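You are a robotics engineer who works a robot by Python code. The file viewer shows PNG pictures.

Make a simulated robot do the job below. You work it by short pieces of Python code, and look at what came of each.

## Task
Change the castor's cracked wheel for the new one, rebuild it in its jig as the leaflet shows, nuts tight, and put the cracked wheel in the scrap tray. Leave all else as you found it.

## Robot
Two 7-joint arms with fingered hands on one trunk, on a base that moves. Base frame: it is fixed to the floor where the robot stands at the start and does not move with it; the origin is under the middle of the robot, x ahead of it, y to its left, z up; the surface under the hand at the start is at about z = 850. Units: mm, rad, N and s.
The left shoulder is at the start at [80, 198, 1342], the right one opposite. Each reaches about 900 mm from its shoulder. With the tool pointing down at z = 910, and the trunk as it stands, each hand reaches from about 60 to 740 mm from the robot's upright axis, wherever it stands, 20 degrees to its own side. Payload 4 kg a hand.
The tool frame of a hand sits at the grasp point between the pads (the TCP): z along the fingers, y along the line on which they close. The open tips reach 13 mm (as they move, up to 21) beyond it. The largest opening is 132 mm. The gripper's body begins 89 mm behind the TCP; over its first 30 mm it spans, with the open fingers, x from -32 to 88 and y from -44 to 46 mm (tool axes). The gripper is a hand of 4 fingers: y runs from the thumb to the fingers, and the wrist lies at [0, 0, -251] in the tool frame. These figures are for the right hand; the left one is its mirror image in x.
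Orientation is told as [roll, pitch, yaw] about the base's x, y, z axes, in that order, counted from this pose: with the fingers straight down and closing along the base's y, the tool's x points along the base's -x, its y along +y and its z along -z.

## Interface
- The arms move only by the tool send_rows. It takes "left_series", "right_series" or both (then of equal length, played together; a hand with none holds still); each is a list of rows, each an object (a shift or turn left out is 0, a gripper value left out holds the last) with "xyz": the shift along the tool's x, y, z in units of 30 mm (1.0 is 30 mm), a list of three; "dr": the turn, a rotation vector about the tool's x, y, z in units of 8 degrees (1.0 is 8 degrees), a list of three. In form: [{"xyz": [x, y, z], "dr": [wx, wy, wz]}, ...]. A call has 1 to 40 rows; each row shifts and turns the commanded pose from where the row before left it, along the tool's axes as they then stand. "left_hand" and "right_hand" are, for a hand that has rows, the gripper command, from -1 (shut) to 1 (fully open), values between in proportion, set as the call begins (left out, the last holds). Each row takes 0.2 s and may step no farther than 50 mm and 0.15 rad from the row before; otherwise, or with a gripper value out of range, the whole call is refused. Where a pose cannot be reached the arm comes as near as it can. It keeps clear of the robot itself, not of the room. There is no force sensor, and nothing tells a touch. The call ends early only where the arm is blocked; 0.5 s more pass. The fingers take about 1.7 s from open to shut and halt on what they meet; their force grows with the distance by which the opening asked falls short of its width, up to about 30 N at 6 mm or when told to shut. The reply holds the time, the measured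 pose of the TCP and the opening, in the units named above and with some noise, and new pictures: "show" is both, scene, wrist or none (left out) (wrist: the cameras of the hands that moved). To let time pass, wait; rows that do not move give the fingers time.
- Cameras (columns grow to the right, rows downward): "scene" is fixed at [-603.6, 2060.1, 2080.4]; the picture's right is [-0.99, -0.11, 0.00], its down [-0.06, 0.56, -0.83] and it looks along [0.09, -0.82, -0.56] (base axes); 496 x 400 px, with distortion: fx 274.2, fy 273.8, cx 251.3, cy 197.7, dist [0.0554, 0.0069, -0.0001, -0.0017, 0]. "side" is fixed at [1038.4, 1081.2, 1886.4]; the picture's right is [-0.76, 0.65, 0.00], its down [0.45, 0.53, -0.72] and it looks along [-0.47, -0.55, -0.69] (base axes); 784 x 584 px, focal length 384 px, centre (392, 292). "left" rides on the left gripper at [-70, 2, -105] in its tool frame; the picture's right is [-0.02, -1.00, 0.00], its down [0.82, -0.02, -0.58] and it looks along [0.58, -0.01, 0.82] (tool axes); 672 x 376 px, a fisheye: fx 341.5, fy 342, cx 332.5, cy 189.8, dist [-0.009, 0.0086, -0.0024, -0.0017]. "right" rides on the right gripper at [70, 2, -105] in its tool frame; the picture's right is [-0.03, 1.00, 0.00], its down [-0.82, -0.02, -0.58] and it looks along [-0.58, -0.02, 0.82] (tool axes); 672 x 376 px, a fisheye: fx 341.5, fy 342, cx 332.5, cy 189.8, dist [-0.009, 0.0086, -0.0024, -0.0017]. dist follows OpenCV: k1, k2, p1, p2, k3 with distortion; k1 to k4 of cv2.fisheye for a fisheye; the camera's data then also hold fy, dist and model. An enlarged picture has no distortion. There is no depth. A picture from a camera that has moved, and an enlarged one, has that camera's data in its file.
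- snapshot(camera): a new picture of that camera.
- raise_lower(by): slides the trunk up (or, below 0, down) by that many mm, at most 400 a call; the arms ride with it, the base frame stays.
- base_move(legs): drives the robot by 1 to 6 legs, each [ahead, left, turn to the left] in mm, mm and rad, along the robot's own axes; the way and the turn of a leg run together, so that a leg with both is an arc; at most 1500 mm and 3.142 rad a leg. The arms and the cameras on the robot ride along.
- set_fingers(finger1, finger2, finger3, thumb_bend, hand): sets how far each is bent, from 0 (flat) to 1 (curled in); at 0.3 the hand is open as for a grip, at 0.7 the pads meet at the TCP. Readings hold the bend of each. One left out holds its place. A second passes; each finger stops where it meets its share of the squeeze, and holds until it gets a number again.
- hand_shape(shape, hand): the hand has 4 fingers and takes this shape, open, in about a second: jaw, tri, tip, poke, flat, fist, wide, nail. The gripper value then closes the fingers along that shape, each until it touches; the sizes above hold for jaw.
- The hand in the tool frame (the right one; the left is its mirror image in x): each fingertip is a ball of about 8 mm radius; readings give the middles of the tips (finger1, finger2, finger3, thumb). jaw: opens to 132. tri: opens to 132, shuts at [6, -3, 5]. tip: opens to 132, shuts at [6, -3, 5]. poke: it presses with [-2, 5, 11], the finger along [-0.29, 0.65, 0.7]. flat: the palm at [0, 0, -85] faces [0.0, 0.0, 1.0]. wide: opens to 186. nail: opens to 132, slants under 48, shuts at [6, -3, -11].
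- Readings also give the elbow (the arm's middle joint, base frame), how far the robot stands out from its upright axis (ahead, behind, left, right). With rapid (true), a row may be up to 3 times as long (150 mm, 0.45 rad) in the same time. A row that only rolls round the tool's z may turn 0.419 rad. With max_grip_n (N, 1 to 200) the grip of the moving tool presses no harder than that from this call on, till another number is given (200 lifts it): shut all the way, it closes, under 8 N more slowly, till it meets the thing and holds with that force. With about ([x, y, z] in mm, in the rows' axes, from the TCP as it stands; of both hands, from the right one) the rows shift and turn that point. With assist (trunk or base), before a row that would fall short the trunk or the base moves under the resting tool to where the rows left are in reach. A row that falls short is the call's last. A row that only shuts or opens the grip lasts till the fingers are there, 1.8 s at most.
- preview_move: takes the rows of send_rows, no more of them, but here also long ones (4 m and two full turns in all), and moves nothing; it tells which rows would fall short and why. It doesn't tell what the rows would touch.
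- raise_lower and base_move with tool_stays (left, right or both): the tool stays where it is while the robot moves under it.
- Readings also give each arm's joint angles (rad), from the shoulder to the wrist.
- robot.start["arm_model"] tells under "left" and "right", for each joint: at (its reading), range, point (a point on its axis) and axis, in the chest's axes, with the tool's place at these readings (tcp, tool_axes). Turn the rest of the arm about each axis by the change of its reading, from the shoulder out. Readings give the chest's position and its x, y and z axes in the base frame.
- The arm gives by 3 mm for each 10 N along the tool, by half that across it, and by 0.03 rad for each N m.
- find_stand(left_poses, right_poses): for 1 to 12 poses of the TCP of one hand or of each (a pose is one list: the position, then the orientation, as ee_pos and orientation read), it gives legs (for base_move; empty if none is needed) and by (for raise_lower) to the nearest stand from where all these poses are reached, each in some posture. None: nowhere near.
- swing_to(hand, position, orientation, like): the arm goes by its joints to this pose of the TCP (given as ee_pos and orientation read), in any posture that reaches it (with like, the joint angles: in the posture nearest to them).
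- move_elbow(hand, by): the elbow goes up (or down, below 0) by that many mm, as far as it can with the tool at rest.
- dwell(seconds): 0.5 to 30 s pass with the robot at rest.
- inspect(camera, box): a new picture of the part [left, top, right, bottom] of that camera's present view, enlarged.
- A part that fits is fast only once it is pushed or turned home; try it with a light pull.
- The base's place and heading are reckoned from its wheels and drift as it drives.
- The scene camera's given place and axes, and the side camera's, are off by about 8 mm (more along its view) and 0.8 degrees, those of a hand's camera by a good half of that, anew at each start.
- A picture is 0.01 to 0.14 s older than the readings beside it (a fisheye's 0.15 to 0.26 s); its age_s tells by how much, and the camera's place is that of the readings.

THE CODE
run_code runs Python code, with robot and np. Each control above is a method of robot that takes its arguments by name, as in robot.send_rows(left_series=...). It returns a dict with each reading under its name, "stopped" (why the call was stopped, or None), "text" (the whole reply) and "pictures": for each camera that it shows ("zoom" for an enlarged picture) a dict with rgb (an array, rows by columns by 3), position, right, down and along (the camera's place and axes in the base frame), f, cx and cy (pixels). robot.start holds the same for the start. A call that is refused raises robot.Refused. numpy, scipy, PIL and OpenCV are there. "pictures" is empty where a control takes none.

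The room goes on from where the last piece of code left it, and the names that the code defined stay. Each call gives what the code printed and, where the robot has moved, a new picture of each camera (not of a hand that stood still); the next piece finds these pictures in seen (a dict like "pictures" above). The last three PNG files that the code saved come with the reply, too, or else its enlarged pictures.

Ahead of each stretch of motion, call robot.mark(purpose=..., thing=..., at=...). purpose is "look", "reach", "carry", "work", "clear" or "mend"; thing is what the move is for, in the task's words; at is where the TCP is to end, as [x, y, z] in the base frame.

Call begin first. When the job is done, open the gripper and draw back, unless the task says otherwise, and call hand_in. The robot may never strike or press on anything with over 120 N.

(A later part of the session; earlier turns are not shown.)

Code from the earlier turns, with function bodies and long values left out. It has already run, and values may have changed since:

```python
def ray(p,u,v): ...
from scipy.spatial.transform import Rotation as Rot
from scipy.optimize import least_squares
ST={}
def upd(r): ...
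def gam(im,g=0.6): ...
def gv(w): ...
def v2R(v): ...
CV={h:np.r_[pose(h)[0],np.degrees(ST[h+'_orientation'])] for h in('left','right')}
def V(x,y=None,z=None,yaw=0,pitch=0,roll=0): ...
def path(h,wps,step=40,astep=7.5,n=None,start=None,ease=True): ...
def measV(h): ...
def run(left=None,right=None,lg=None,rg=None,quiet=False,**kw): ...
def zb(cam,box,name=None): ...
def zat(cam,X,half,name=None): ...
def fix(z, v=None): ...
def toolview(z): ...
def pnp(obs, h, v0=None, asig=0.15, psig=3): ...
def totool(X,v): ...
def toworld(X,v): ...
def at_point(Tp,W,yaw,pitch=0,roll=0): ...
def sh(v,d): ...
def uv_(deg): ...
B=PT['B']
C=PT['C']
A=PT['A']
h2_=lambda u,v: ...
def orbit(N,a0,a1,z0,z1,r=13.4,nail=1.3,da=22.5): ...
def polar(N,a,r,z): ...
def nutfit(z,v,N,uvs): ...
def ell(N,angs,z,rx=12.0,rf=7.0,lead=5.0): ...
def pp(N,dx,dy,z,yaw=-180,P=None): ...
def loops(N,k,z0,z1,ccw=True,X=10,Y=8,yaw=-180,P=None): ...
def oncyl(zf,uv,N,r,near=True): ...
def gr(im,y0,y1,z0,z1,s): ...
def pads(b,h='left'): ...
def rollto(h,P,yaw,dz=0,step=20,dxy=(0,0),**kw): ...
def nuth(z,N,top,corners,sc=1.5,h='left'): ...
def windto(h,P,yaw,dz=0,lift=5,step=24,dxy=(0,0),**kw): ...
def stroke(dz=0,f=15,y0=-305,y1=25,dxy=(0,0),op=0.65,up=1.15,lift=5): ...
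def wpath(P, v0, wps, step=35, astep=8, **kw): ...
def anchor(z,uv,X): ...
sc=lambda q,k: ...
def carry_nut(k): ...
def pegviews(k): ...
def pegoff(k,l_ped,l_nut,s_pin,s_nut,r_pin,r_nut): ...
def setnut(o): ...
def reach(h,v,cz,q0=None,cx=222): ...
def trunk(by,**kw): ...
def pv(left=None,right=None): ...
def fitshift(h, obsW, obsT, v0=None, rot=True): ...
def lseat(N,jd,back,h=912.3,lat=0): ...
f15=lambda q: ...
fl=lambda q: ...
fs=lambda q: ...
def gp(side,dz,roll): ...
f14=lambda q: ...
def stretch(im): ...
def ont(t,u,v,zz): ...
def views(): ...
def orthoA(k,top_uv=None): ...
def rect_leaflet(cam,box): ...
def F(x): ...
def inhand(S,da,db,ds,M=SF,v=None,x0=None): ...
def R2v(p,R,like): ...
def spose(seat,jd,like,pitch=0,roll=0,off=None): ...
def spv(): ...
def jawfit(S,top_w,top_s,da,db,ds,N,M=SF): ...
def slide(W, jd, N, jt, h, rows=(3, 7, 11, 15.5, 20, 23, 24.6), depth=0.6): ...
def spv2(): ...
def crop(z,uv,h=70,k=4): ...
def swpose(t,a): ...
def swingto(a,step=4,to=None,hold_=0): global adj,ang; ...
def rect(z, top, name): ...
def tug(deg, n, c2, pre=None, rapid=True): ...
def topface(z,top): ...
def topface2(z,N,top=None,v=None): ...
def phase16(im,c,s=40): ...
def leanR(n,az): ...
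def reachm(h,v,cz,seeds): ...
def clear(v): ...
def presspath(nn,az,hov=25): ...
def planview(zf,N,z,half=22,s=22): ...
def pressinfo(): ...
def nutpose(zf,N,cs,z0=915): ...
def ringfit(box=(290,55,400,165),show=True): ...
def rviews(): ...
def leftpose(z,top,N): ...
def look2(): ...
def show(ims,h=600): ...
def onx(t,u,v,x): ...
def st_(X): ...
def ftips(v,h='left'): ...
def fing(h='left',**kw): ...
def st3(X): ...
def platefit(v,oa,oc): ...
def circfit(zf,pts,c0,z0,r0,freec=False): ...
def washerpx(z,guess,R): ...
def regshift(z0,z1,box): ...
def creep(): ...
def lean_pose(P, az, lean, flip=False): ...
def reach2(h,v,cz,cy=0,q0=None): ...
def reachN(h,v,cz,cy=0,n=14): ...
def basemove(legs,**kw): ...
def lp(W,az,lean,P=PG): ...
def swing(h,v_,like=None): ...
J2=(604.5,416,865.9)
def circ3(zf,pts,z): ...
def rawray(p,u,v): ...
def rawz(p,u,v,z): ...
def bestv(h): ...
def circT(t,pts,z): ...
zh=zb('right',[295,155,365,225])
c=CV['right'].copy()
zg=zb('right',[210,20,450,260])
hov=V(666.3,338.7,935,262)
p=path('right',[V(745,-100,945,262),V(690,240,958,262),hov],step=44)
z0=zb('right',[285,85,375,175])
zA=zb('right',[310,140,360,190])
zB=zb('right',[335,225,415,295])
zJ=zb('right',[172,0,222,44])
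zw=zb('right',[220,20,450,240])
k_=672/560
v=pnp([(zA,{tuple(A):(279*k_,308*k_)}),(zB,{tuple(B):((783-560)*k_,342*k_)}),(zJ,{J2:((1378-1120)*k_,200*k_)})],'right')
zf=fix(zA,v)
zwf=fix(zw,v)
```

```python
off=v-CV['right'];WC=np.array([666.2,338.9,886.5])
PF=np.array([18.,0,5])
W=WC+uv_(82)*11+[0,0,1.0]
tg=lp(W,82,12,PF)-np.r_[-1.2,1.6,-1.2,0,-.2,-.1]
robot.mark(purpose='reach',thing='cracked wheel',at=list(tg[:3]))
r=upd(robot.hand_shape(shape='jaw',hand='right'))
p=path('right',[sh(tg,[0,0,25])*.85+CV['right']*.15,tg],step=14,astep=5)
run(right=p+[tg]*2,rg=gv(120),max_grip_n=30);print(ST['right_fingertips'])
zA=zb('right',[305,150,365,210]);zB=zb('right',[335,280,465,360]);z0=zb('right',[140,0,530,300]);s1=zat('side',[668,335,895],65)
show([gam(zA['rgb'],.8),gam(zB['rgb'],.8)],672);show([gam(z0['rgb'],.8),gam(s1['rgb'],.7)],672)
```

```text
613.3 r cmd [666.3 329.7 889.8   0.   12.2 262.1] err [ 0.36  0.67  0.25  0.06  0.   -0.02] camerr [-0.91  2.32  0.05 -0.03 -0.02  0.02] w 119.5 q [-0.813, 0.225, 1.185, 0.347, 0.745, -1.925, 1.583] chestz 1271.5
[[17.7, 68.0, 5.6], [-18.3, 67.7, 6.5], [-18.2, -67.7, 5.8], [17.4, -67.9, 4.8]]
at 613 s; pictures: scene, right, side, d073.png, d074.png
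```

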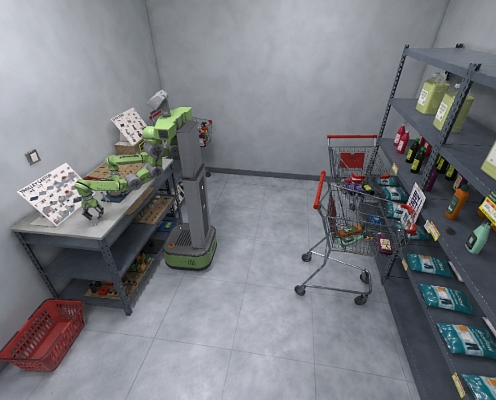

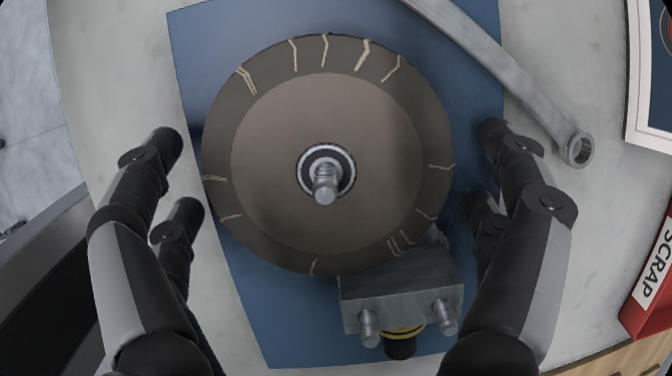

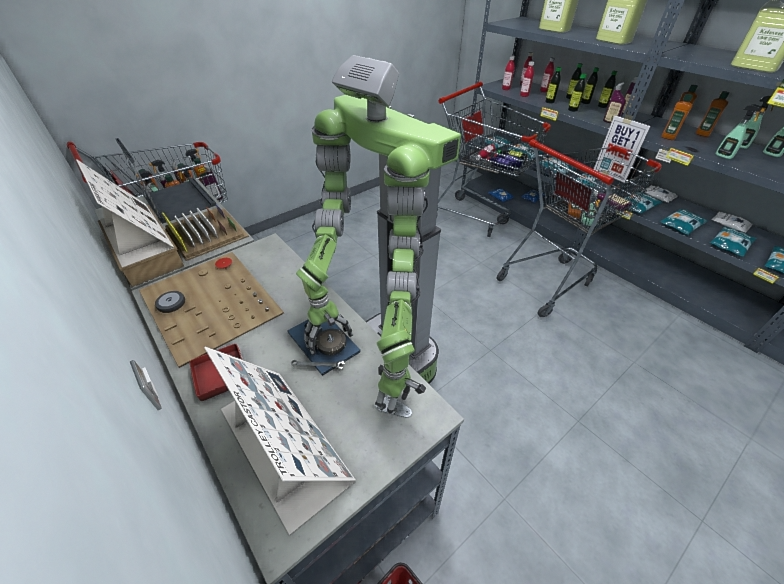

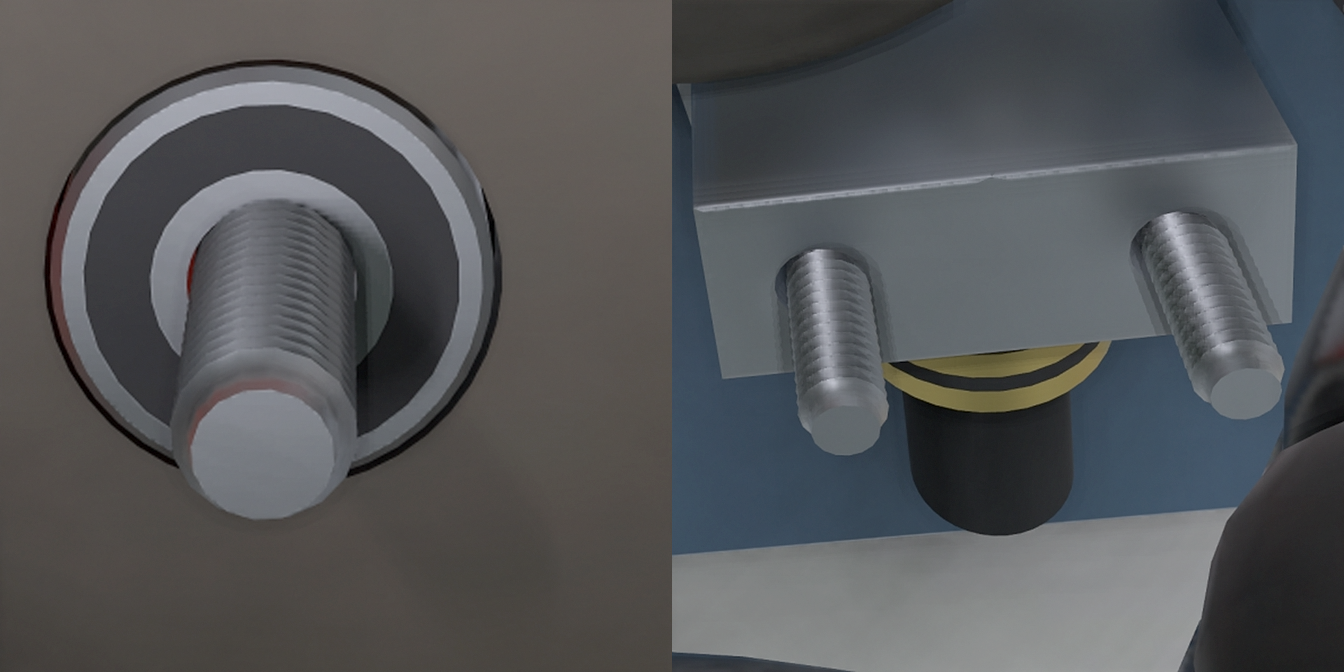

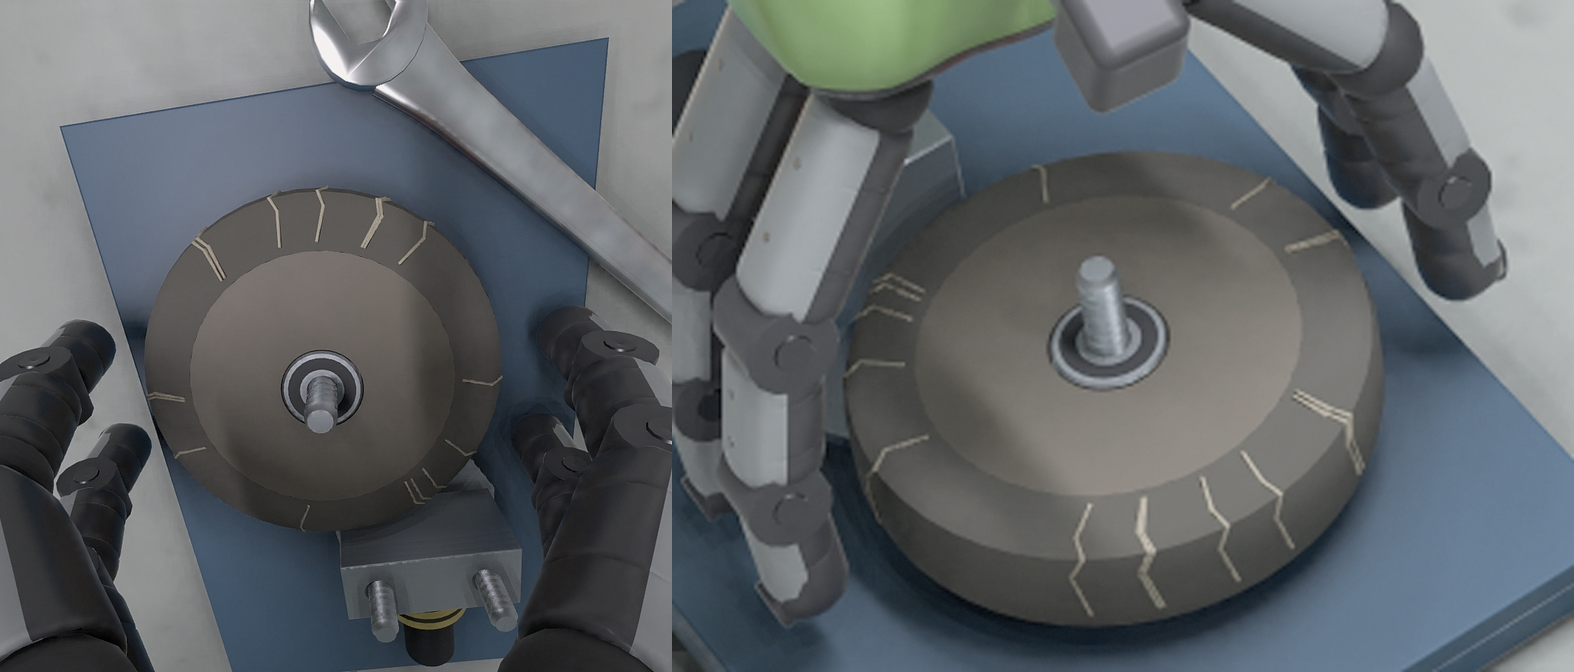

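```python
v=pnp([(zA,{tuple(A):(263,454)}),(zB,{tuple(B):(846-672,430),tuple(C):(1247-672,393)})],'right')
print([(toworld(t,v)-WC).round(1) for t in ST['right_fingertips']],totool(WC,v).round(2))
sa=anchor(s1,((1098-672)*584/672,271*584/672),A)
print('tread',[oncyl(sa,np.array(q)*584/672,WC,49.5) for q in [(415,560),(418,626)]])
d=W-toworld(PF,v);print(d.round(2))
```

```text
pnp [665.86 330.68 889.71   0.09  12.13 261.84] d [-0.48  0.95 -0.14  0.09 -0.07 -0.26] res 0.165
[array([69.6,  0.4,  1.6]), array([ 64.3, -34.2,  -6.9]), array([-69.7, -15. ,  -6.4]), array([-65. ,  19.3,   2.1])] [ 7.33 -0.84  4.86]
  anchor side [ 0.5 -0.2 -0.1]
tread [(np.float64(897.13), np.float64(50.6)), (np.float64(877.42), np.float64(48.6))]
[-0.78  0.66 -1.11]
at 613 s; pictures: none, as the robot has not moved
```

```python
c=sh(CV['right'],d*[1,.5,.3])
run(right=[c],quiet=True)
run(right=[c]*2,rg=-1,max_grip_n=30);print(ST['right_fingertips'])
z0=zb('right',[140,0,530,300])
robot.mark(purpose='carry',thing='cracked wheel',at=list(sh(c,[0,0,12])[:3]))
run(right=[sh(c,[0,0,q]) for q in (1.5,4.5,8.5,12,12,12)]);print(ST['right_fingertips'])
z1=zb('right',[140,0,530,300]);s1=zat('side',[668,335,895],65)
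show([gam(z0['rgb'],.8),gam(z1['rgb'],.8)],672);show([gam(s1['rgb'],.7)],672)
```

```text
615.9 r cmd [665.6 330.1 889.5   0.   12.2 262.1] err [-1.26  0.44  0.18  0.06 -0.11 -0.02] camerr [ 0.75 -1.15 -0.47  0.01 -0.08  0.06] w 88.5 q [-0.813, 0.222, 1.187, 0.347, 0.745, -1.923, 1.583] chestz 1271.5
[[18.1, 53.1, 6.9], [-18.5, 49.4, 5.1], [-18.0, -48.3, 4.9], [18.4, -52.7, 5.4]]
617.3 r cmd [665.6 330.1 901.5   0.   12.2 262.1] err [ 0.14 -0.76  0.88  0.06 -0.11 -0.02] camerr [-0.08 -1.63 -0.02  0.02 -0.03 -0.03] w 82.6 q [-0.812, 0.218, 1.22, 0.34, 0.761, -1.957, 1.6] chestz 1271.5
[[18.1, 53.1, 6.9], [-18.6, 47.9, 5.9], [-18.1, -46.7, 5.1], [18.4, -52.7, 5.4]]
at 617 s; pictures: scene, right, side, d075.png, d076.png
```

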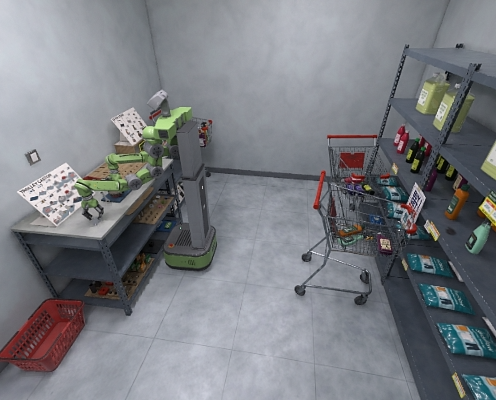

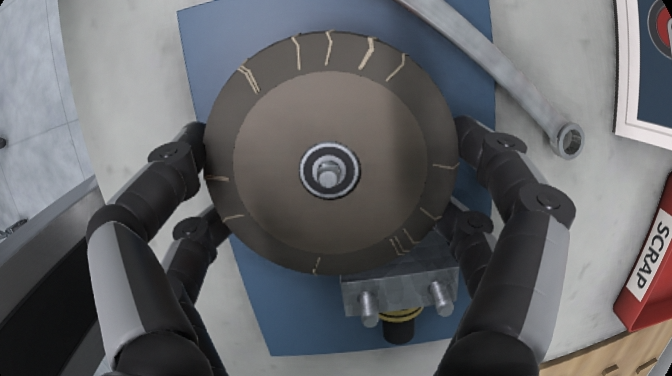

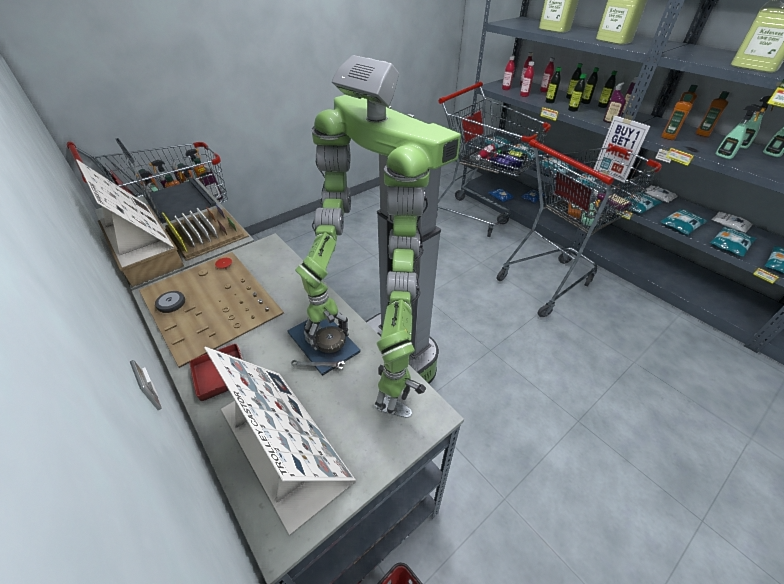

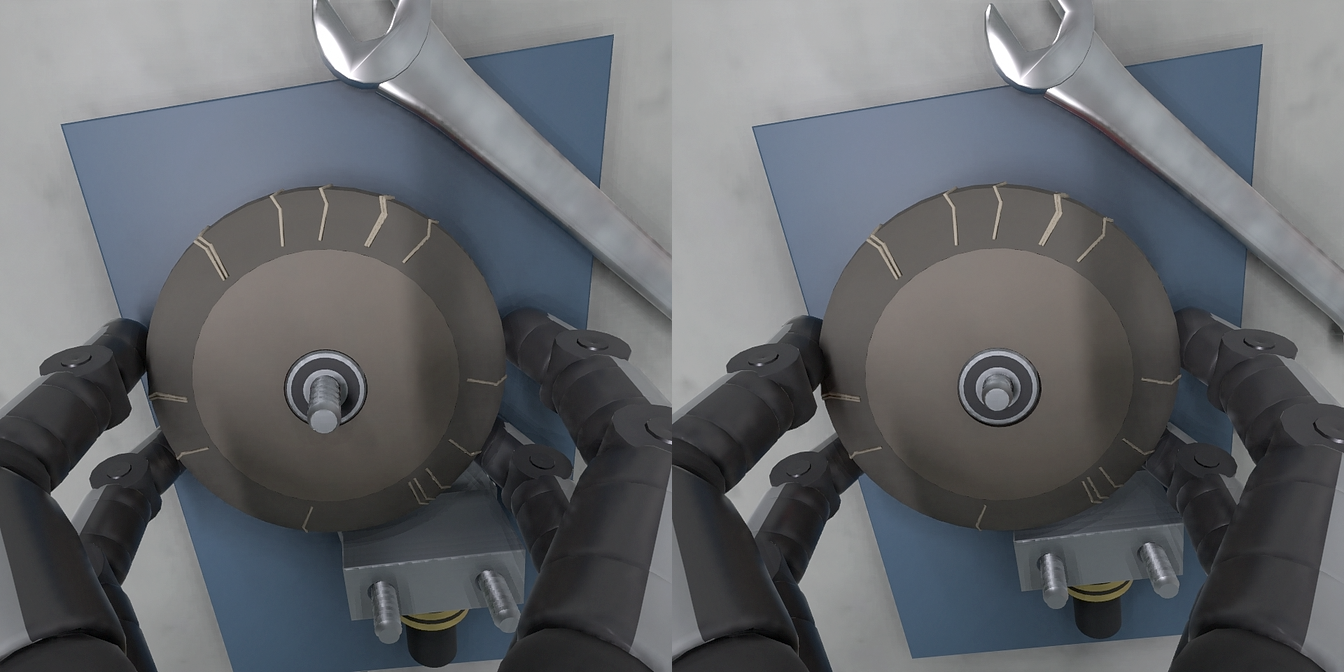

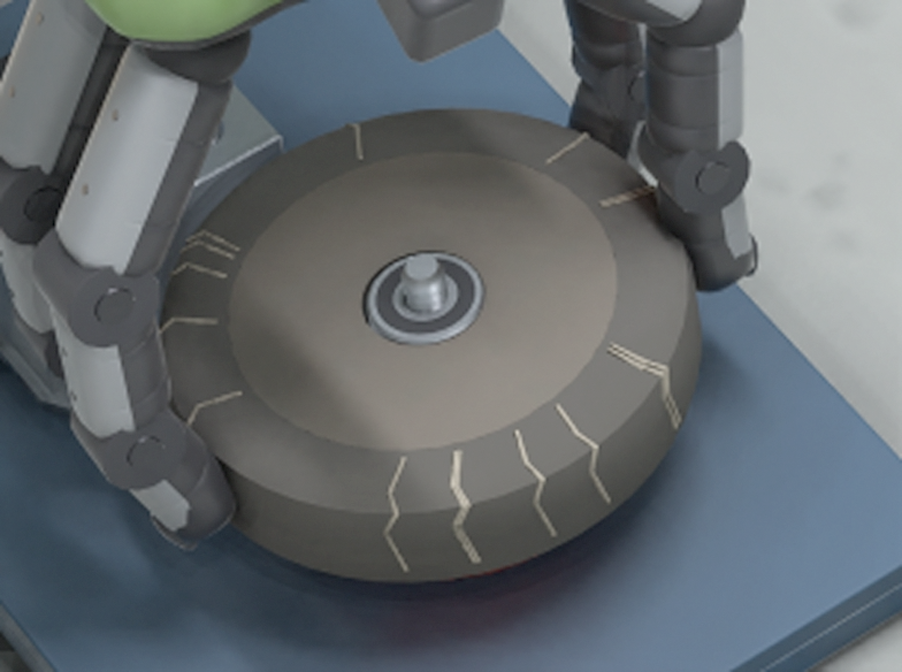

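```python
WREF=dict(z=z1,cv=CV['right'].copy(),seat=c.copy())
robot.mark(purpose='carry',thing='cracked wheel',at=list(sh(c,[0,0,56])[:3]))
run(right=[sh(c,[0,0,q]) for q in (15,20,27,35,44,52,58,58,58)]);print(ST['right_fingertips'])
z1=zb('right',[140,0,530,300]);s1=zat('side',[668,335,910],65)
show([gam(z1['rgb'],.8),gam(s1['rgb'],.7)],672)
```

```text
619.6 r cmd [665.6 330.1 947.5   0.   12.2 262.1] err [ 0.14  1.34 -0.72  0.06 -0.11 -0.02] camerr [ 0.49 -0.47  0.05 -0.04 -0.11 -0.02] w 82.6 q [-0.813, 0.262, 1.283, 0.319, 0.829, -2.08, 1.679] chestz 1271.5
[[18.1, 53.1, 6.9], [-18.6, 47.9, 5.9], [-18.1, -46.7, 5.1], [18.4, -52.7, 5.4]]
at 620 s; pictures: scene, right, side, d077.png
```

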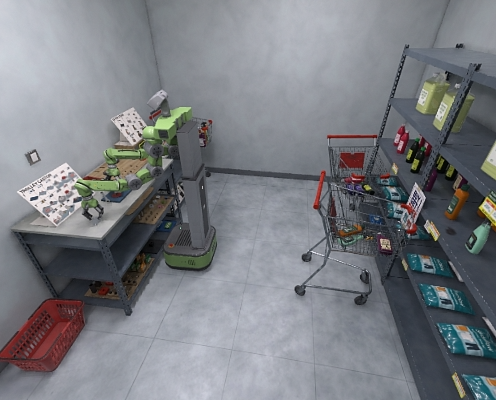

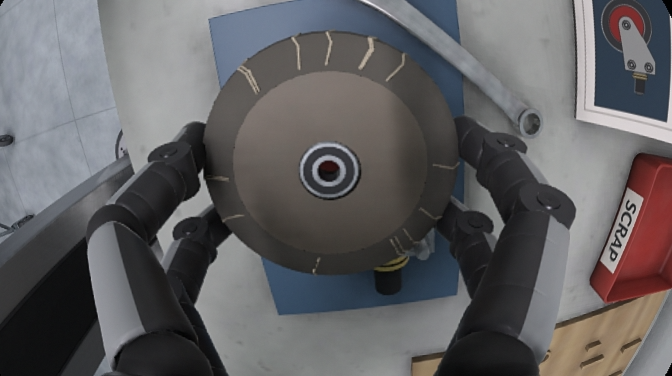

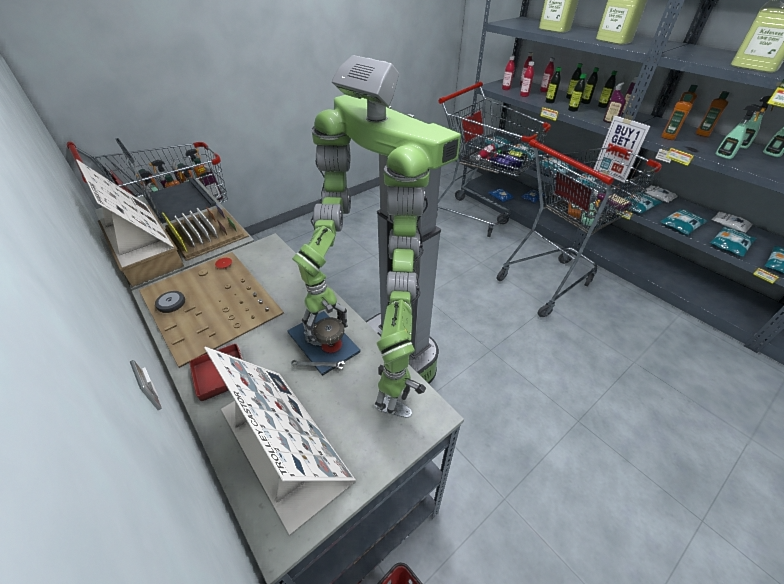

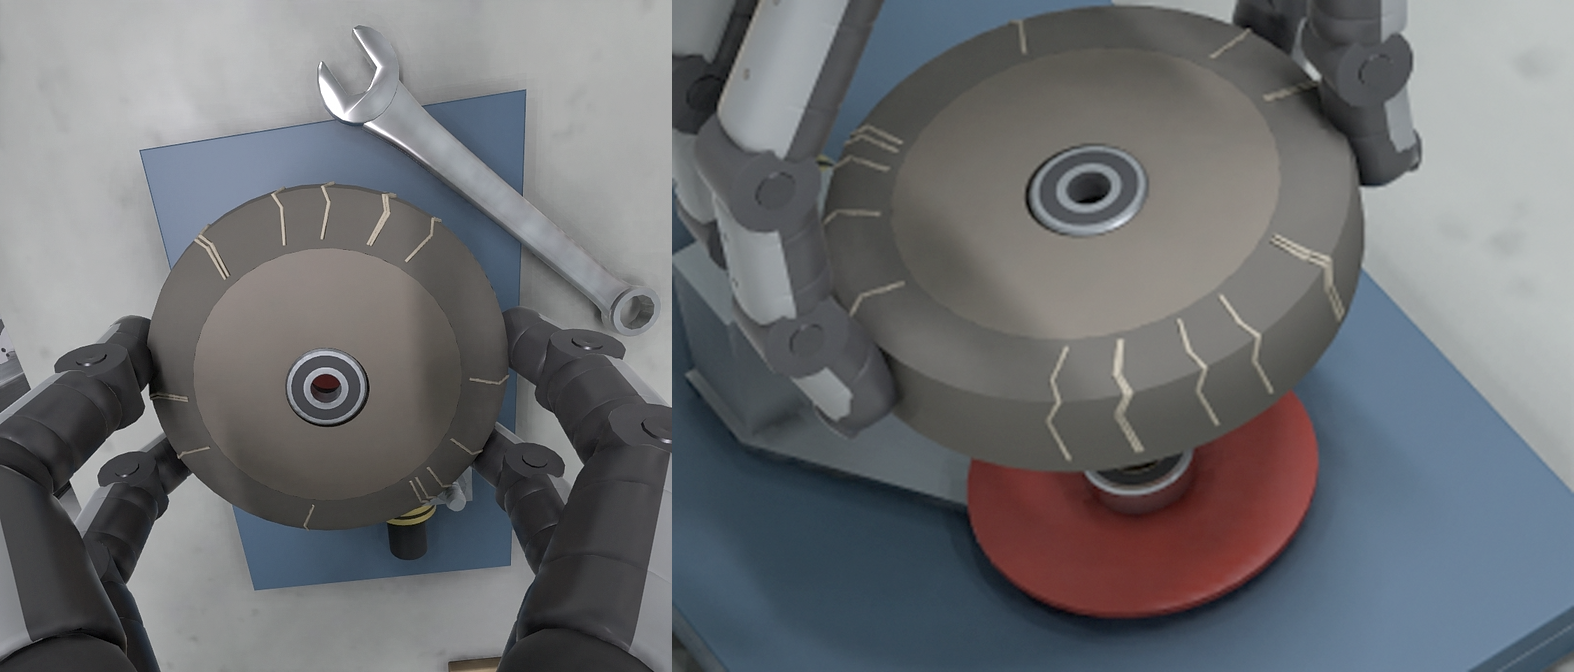

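```python
PF=np.array([18.2,0,6.0]);RAZ=28;Q0=np.array([828.,173,851]);rd=uv_(RAZ)
def rollpt(th,press=0):
    t=np.radians(th);s,c_=np.sin(t),np.cos(t)
    if th<=86: x,h=60.3*c_-11*s,60.3*s+11*c_
    elif th>=94: x,h=60.3*c_+9*s-20,60.3*s-9*c_
    else: x,h=-11-(th-90)*1.06,61
    return Q0+rd*x+[0,0,h-press]
def rpath(P,wps,step=35,astep=8,**kw):
    v0=CV['right'];s=np.r_[toworld(P,v0),v0[3:]];q=path('right',wps,step=step,astep=astep,start=s,**kw)
    return [at_point(P,a[:3],a[5],a[4],a[3]) for a in q]
W1=rollpt(48,-5)
p=rpath(PF,[V(735,310,958,180+68,14),V(825,225,945,180+40,40),V(*W1,180+RAZ,60)],step=30,astep=7);print(len(p),pv(right=p))
robot.mark(purpose='carry',thing='cracked wheel',at=list(p[-1][:3]))
run(right=p+[p[-1]]*2);print(ST['right_fingertips'])
z1=zb('right',[140,0,530,376]);s1=zat('side',[835,178,885],80);s2=zat('side',[668,335,890],50)
show([gam(z1['rgb'],.8),gam(s1['rgb'],.7)],672);show([gam(s2['rgb'],.7)],672)
```

```text
every row is in reach
13 True
623.1 r cmd [843.8 181.4 895.4   0.   60.  208. ] err [ 1.21 -1.09  1.49  0.23 -0.07  0.17] camerr [ 0.65 -1.65 -1.14  0.26 -0.    0.29] w 82.6 q [-0.466, -0.368, 1.141, 0.925, 0.23, -0.752, 1.724] chestz 1270.9
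[[18.1, 53.1, 6.9], [-18.6, 47.9, 5.9], [-18.1, -46.7, 5.1], [18.4, -52.7, 5.4]]
at 623 s; pictures: scene, right, side, d078.png, d079.png
```

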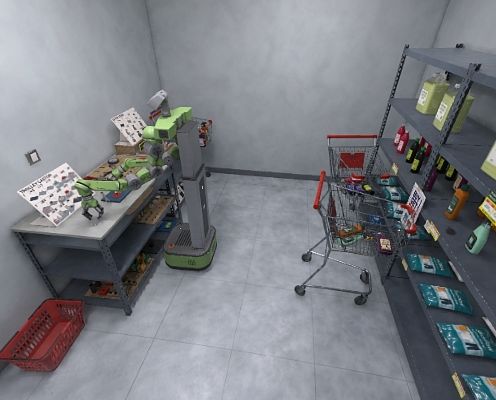

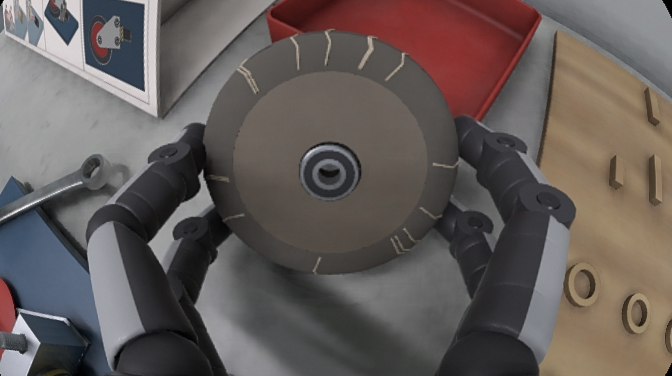

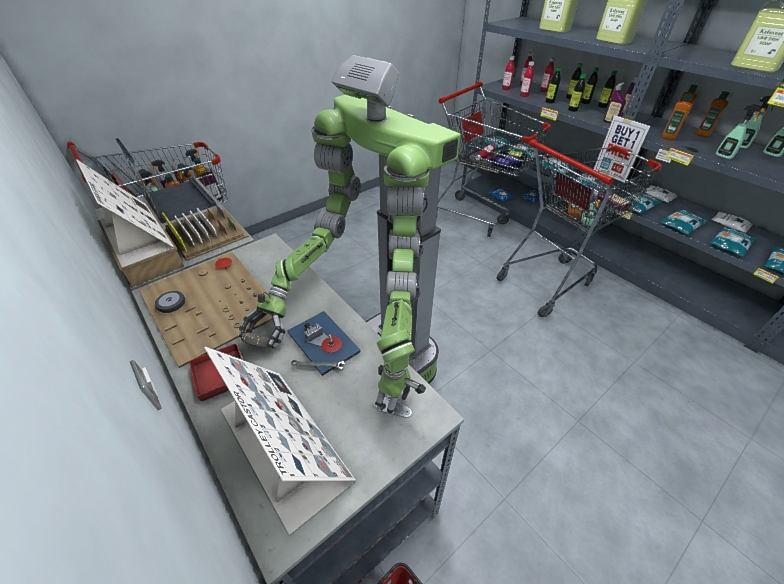

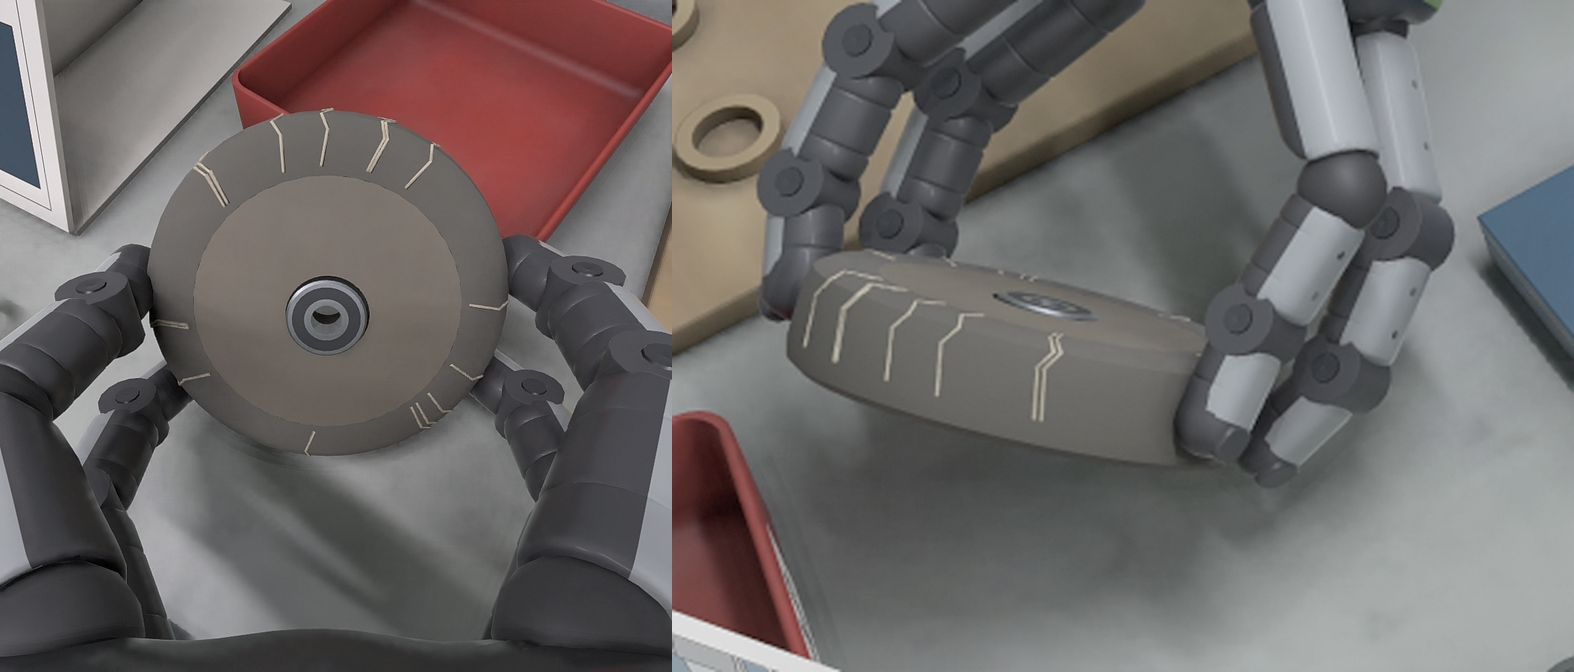

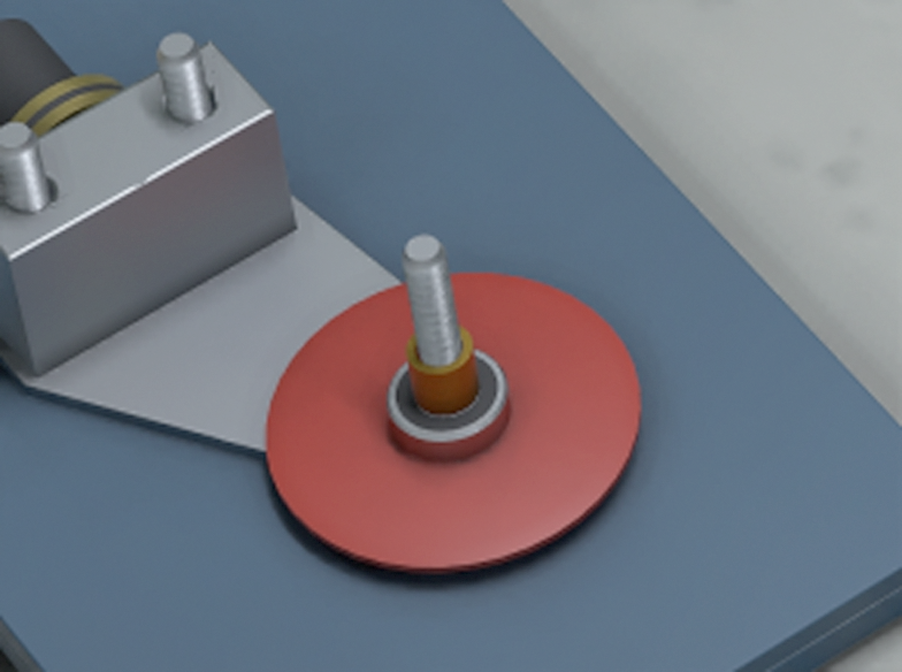

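```python
def rollpose(th,L,press): return at_point(PF,rollpt(th,press),180+RAZ,L)
robot.mark(purpose='work',thing='upper bearing',at=list(rollpose(90,40,2)[:3]))
run(right=[rollpose(48,60,-2),rollpose(48,60,0.8)])
fing('right',finger2=0.36,finger3=0.36)
p=[rollpose(th,L,pr) for th,L,pr in [(52,58.5,0.8),(60,55,1.2),(69,51,1.7),(78,47,2.2),(87,43,2.3),(93,41,2.3)]]
run(right=p+[p[-1]]);print(ST['right_fingertips'])
z1=zb('right',[140,0,530,376]);s1=zat('side',[825,170,890],80)
show([gam(z1['rgb'],.8),gam(s1['rgb'],.7)],672)
```

```text
624.0 r cmd [843.8 181.4 889.6   0.   60.  208. ] err [-0.59 -1.49  0.09  0.34 -0.07  0.17] camerr [-0.82 -0.2  -0.96  0.1  -0.02  0.05] w 82.6 q [-0.469, -0.367, 1.129, 0.92, 0.222, -0.735, 1.723] chestz 1270.9
  625.0 right [[18.6, 53.3, 5.4], [-17.9, 64.6, 4.4], [-18.1, -65.4, 4.8], [16.8, -52.6, 5.3]] err [-0.2 -1.4  0.4  0.2  0.1  0.2]
626.9 r cmd [799.9 158.  902.3   0.   41.  208. ] err [-0.38 -2.05  0.51  0.23  0.25  0.11] camerr [ 0.13 -2.67 -0.21  0.28  0.18  0.18] w 90.1 q [-0.466, -0.431, 1.377, 0.881, 0.38, -1.304, 1.908] chestz 1270.9
[[18.6, 53.3, 5.4], [-18.1, 63.7, 4.8], [-18.1, -65.4, 4.8], [16.8, -52.6, 5.3]]
at 627 s; pictures: scene, right, side, d080.png
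```

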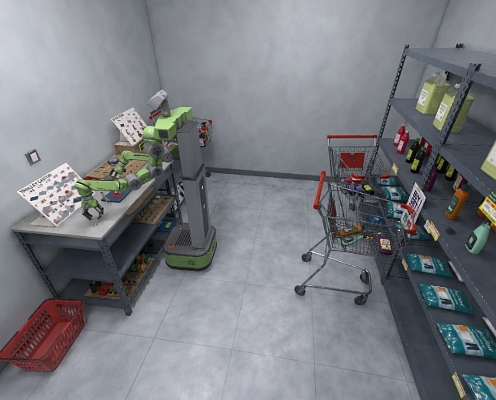

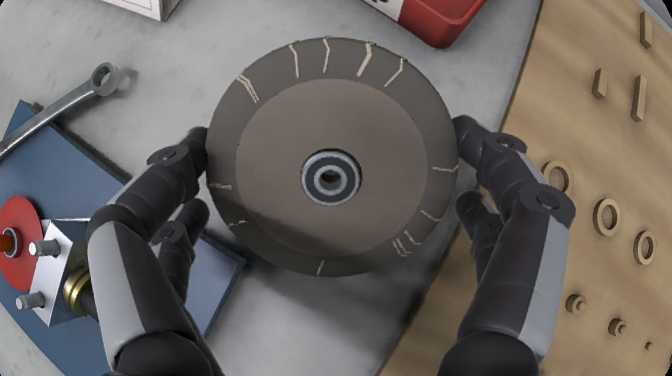

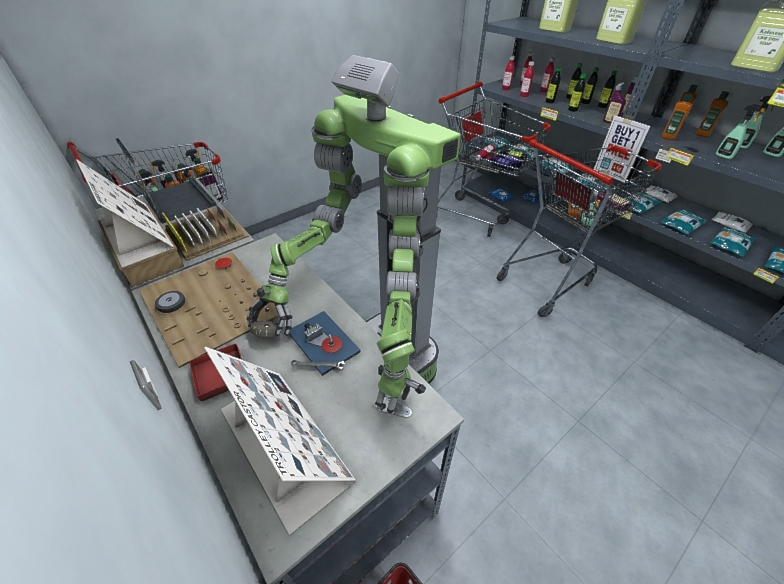

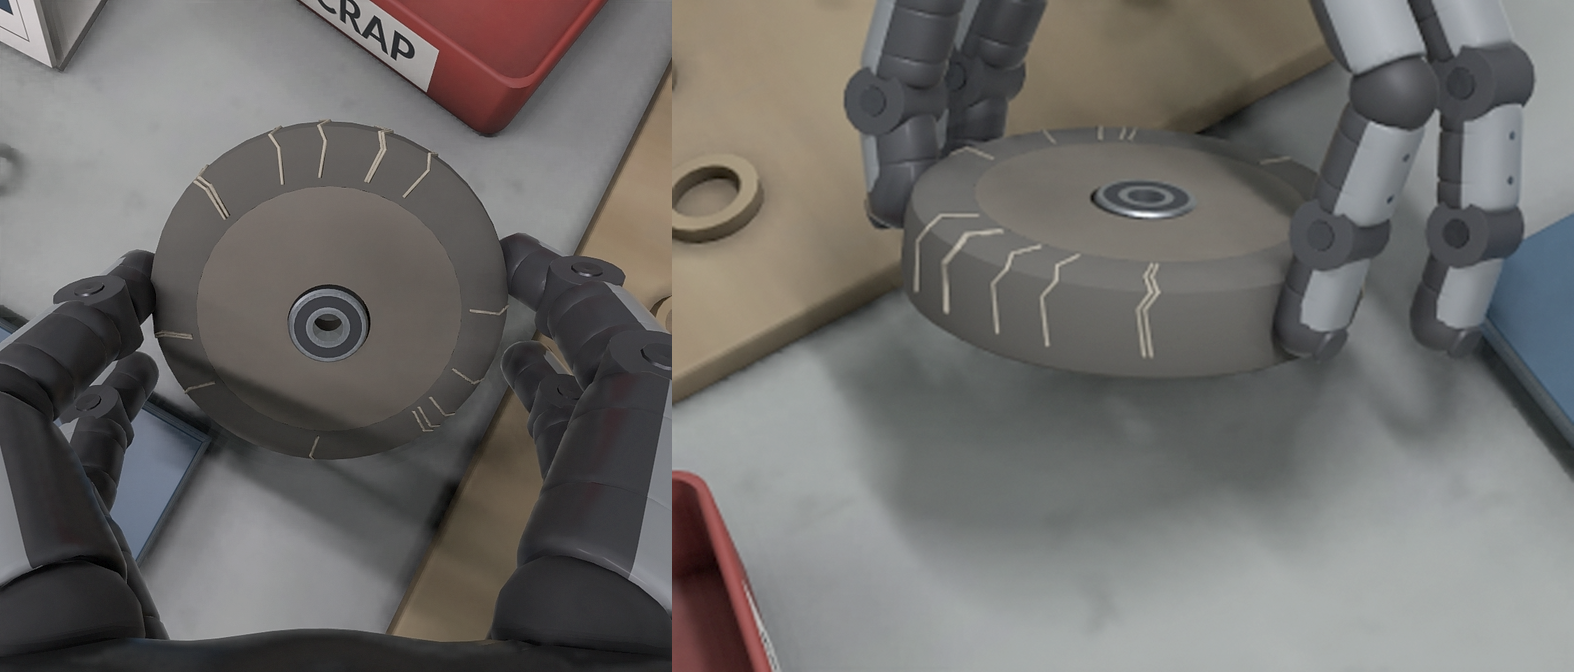

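```python
def discfit(t,pts,r,x0,extra=None):
    # x: centre(3), two tilt angles ; t is a view in any frame
    def f(x):
        n=Rot.from_rotvec([x[3],x[4],0]).apply([0,0,1.]);E=[]
        for ps,rr in [(pts,r)]+(extra or []):
            for q in ps:
                d=ray(t,*q);X=t['position']+d*((x[:3]-t['position'])@n)/(d@n);E.append(np.linalg.norm(X-x[:3])-rr)
        return E
    s=least_squares(f,x0);return s.x[:3].round(2),Rot.from_rotvec([s.x[3],s.x[4],0]).apply([0,0,1.]).round(3),np.abs(s.fun).max().round(2)
t=toolview(z1)
print(discfit(t,[(197,308),(462,305),(330,186),(330,431),(236,222),(424,222),(238,396),(423,394)],35.6,[10,0,-8,0,-.2],extra=[([(287,322),(370,322),(328,284),(328,362)],11.2)]))
print(measV('right')-CV['right'])
```

```text
(array([ 8.34,  1.01, -8.19]), array([-0.17,  0.  ,  0.99]), np.float64(0.54))
[-0.38 -2.05  0.51  0.23  0.25  0.11]
at 627 s; pictures: none, as the robot has not moved
```

```python
Q0=np.array([838.,178,851])
p=rpath(PF,[V(*(rollpt(75,-9)),180+RAZ,62),V(*rollpt(68,-1),180+RAZ,78)],step=20,astep=7)
p+=[rollpose(68,78,2.0)]
p2=[rollpose(th,L,pr) for th,L,pr in [(73,77,3),(80,74,3.6),(87,70,3.8),(94,66,3.8)]]
print(pv(right=p+p2))
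robot.mark(purpose='work',thing='upper bearing',at=list(p2[-1][:3]))
run(right=p+p2+[p2[-1]]*2);print(ST['right_fingertips'])
z1=zb('right',[140,0,530,376]);s1=zat('side',[825,170,890],80)
show([gam(z1['rgb'],.8),gam(s1['rgb'],.7)],672)
```

```text
every row is in reach
True
629.7 r cmd [813.2 164.8 893.8   0.   66.  208. ] err [ 0.42 -0.3   2.51  1.09  0.46  0.8 ] camerr [-1.7  -0.97  3.86  0.84  0.52  0.76] w 84.0 q [-0.464, -0.546, 1.141, 1.04, 0.188, -0.548, 1.651] chestz 1275.1
[[18.2, 49.4, 6.2], [-18.1, 63.7, 4.8], [-18.1, -65.4, 4.8], [17.7, -48.9, 5.7]]
at 630 s; pictures: scene, right, side, d081.png
```

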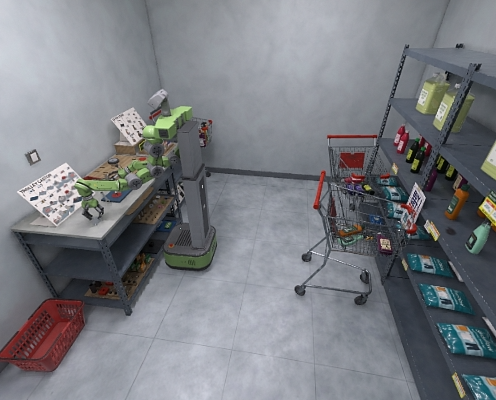

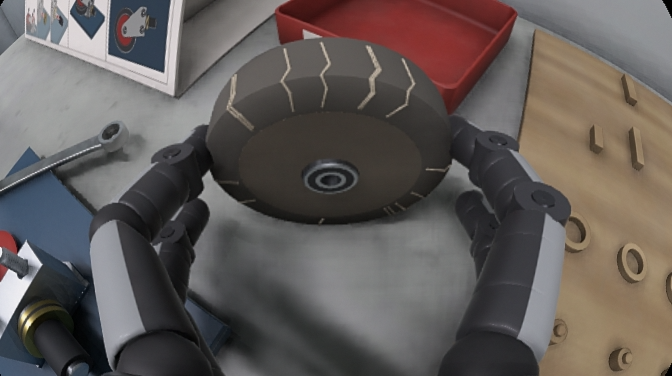

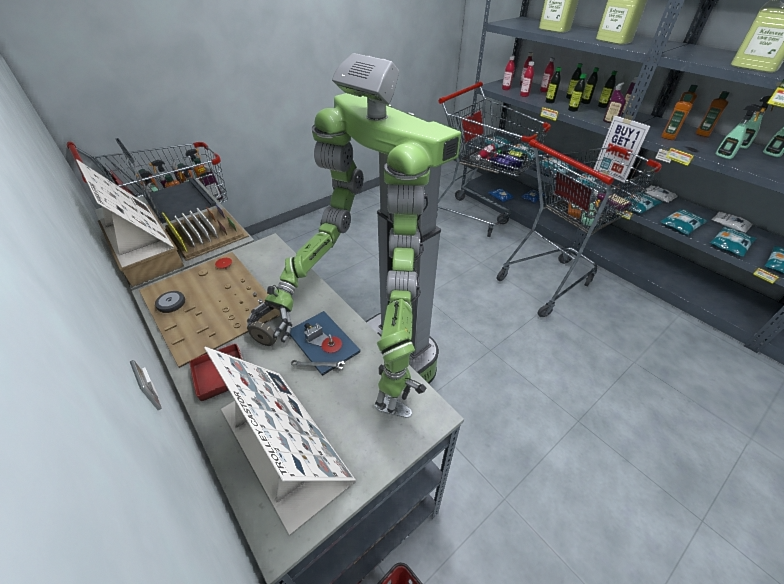

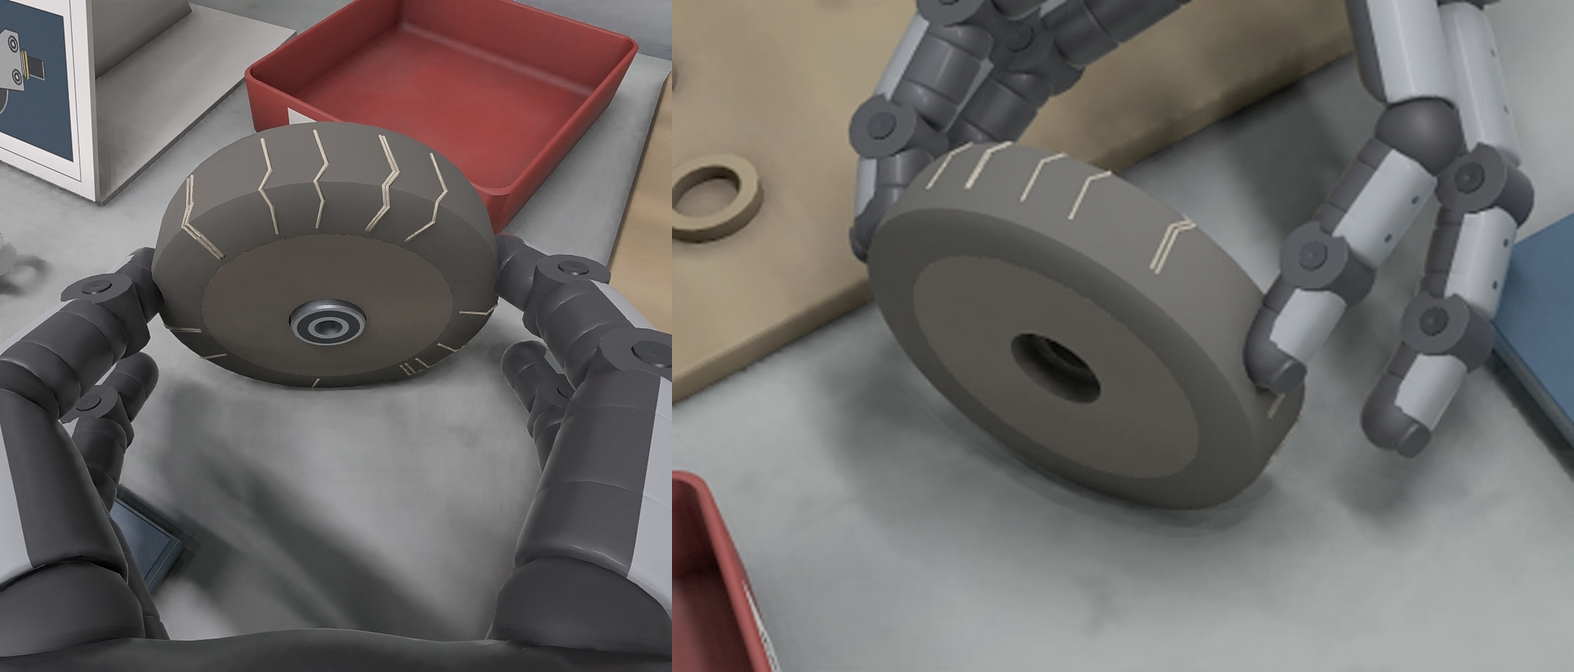

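```python
t=toolview(z1)
fc,n,res=discfit(t,[(201,305),(453,305),(328,234),(328,377),(222,260),(432,260),(235,350),(420,350)],35.6,[10,0,-8,0,.4]);print(fc,n,res)
wc=fc+13.2*n;P_=np.mean([ST['right_fingertips'][0],ST['right_fingertips'][3]],axis=0);f_=np.cross([0,1,0],n)
print('centre',wc.round(1),'pinch u,w',((P_-wc)@f_).round(1),((P_-wc)@-n).round(1),'theta',np.degrees(np.arccos((v2R(bestv('right'))@-n)[2])).round(1),toworld(wc,bestv('right')).round(1))
zz=zb('right',[285,140,375,215]);show([gam(zz['rgb'],.7)],600)
```

```text
[3.92 0.36 0.78] [0.38 0.01 0.93] 1.18
centre [ 8.9  0.5 13. ] pinch u,w 11.0 3.1 theta 88.8 [826.4 171.  900. ]
at 630 s; pictures: d082.png
```

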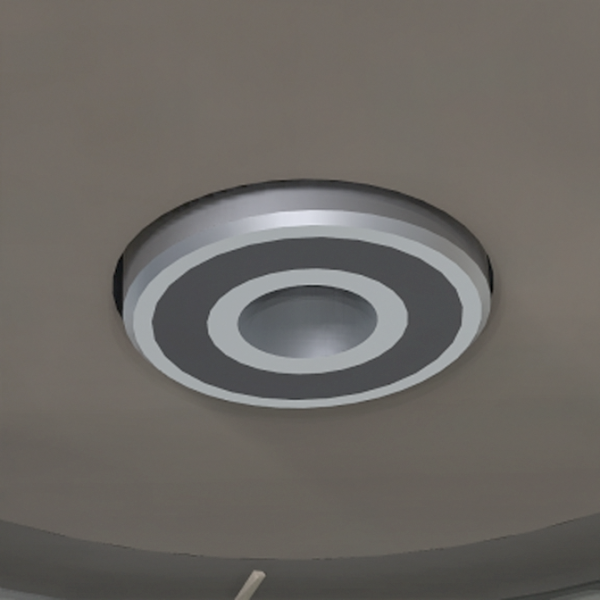

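```python
p2=[rollpose(th,L,pr) for th,L,pr in [(98,64,3.4),(104,61,3.0),(110,58,2.6),(116,55,2.3),(121,52,2.0)]]
run(right=p2+[p2[-1]]*3);print(ST['right_fingertips'])
z1=zb('right',[140,0,530,376]);s1=zat('side',[805,160,880],80)
show([gam(z1['rgb'],.8),gam(s1['rgb'],.7)],672)
```

```text
631.4 r cmd [785.7 150.2 894.7   0.   52.  208. ] err [ 0.04 -1.27  3.43  0.29  0.71  0.22] camerr [ 1.32 -1.72  3.7   0.21  0.68  0.06] w 83.6 q [-0.464, -0.628, 1.323, 1.051, 0.281, -0.963, 1.791] chestz 1275.0
[[17.6, 49.2, 5.1], [-18.1, 63.7, 4.8], [-18.1, -65.4, 4.8], [17.7, -48.9, 5.7]]
at 631 s; pictures: scene, right, side, d083.png
```

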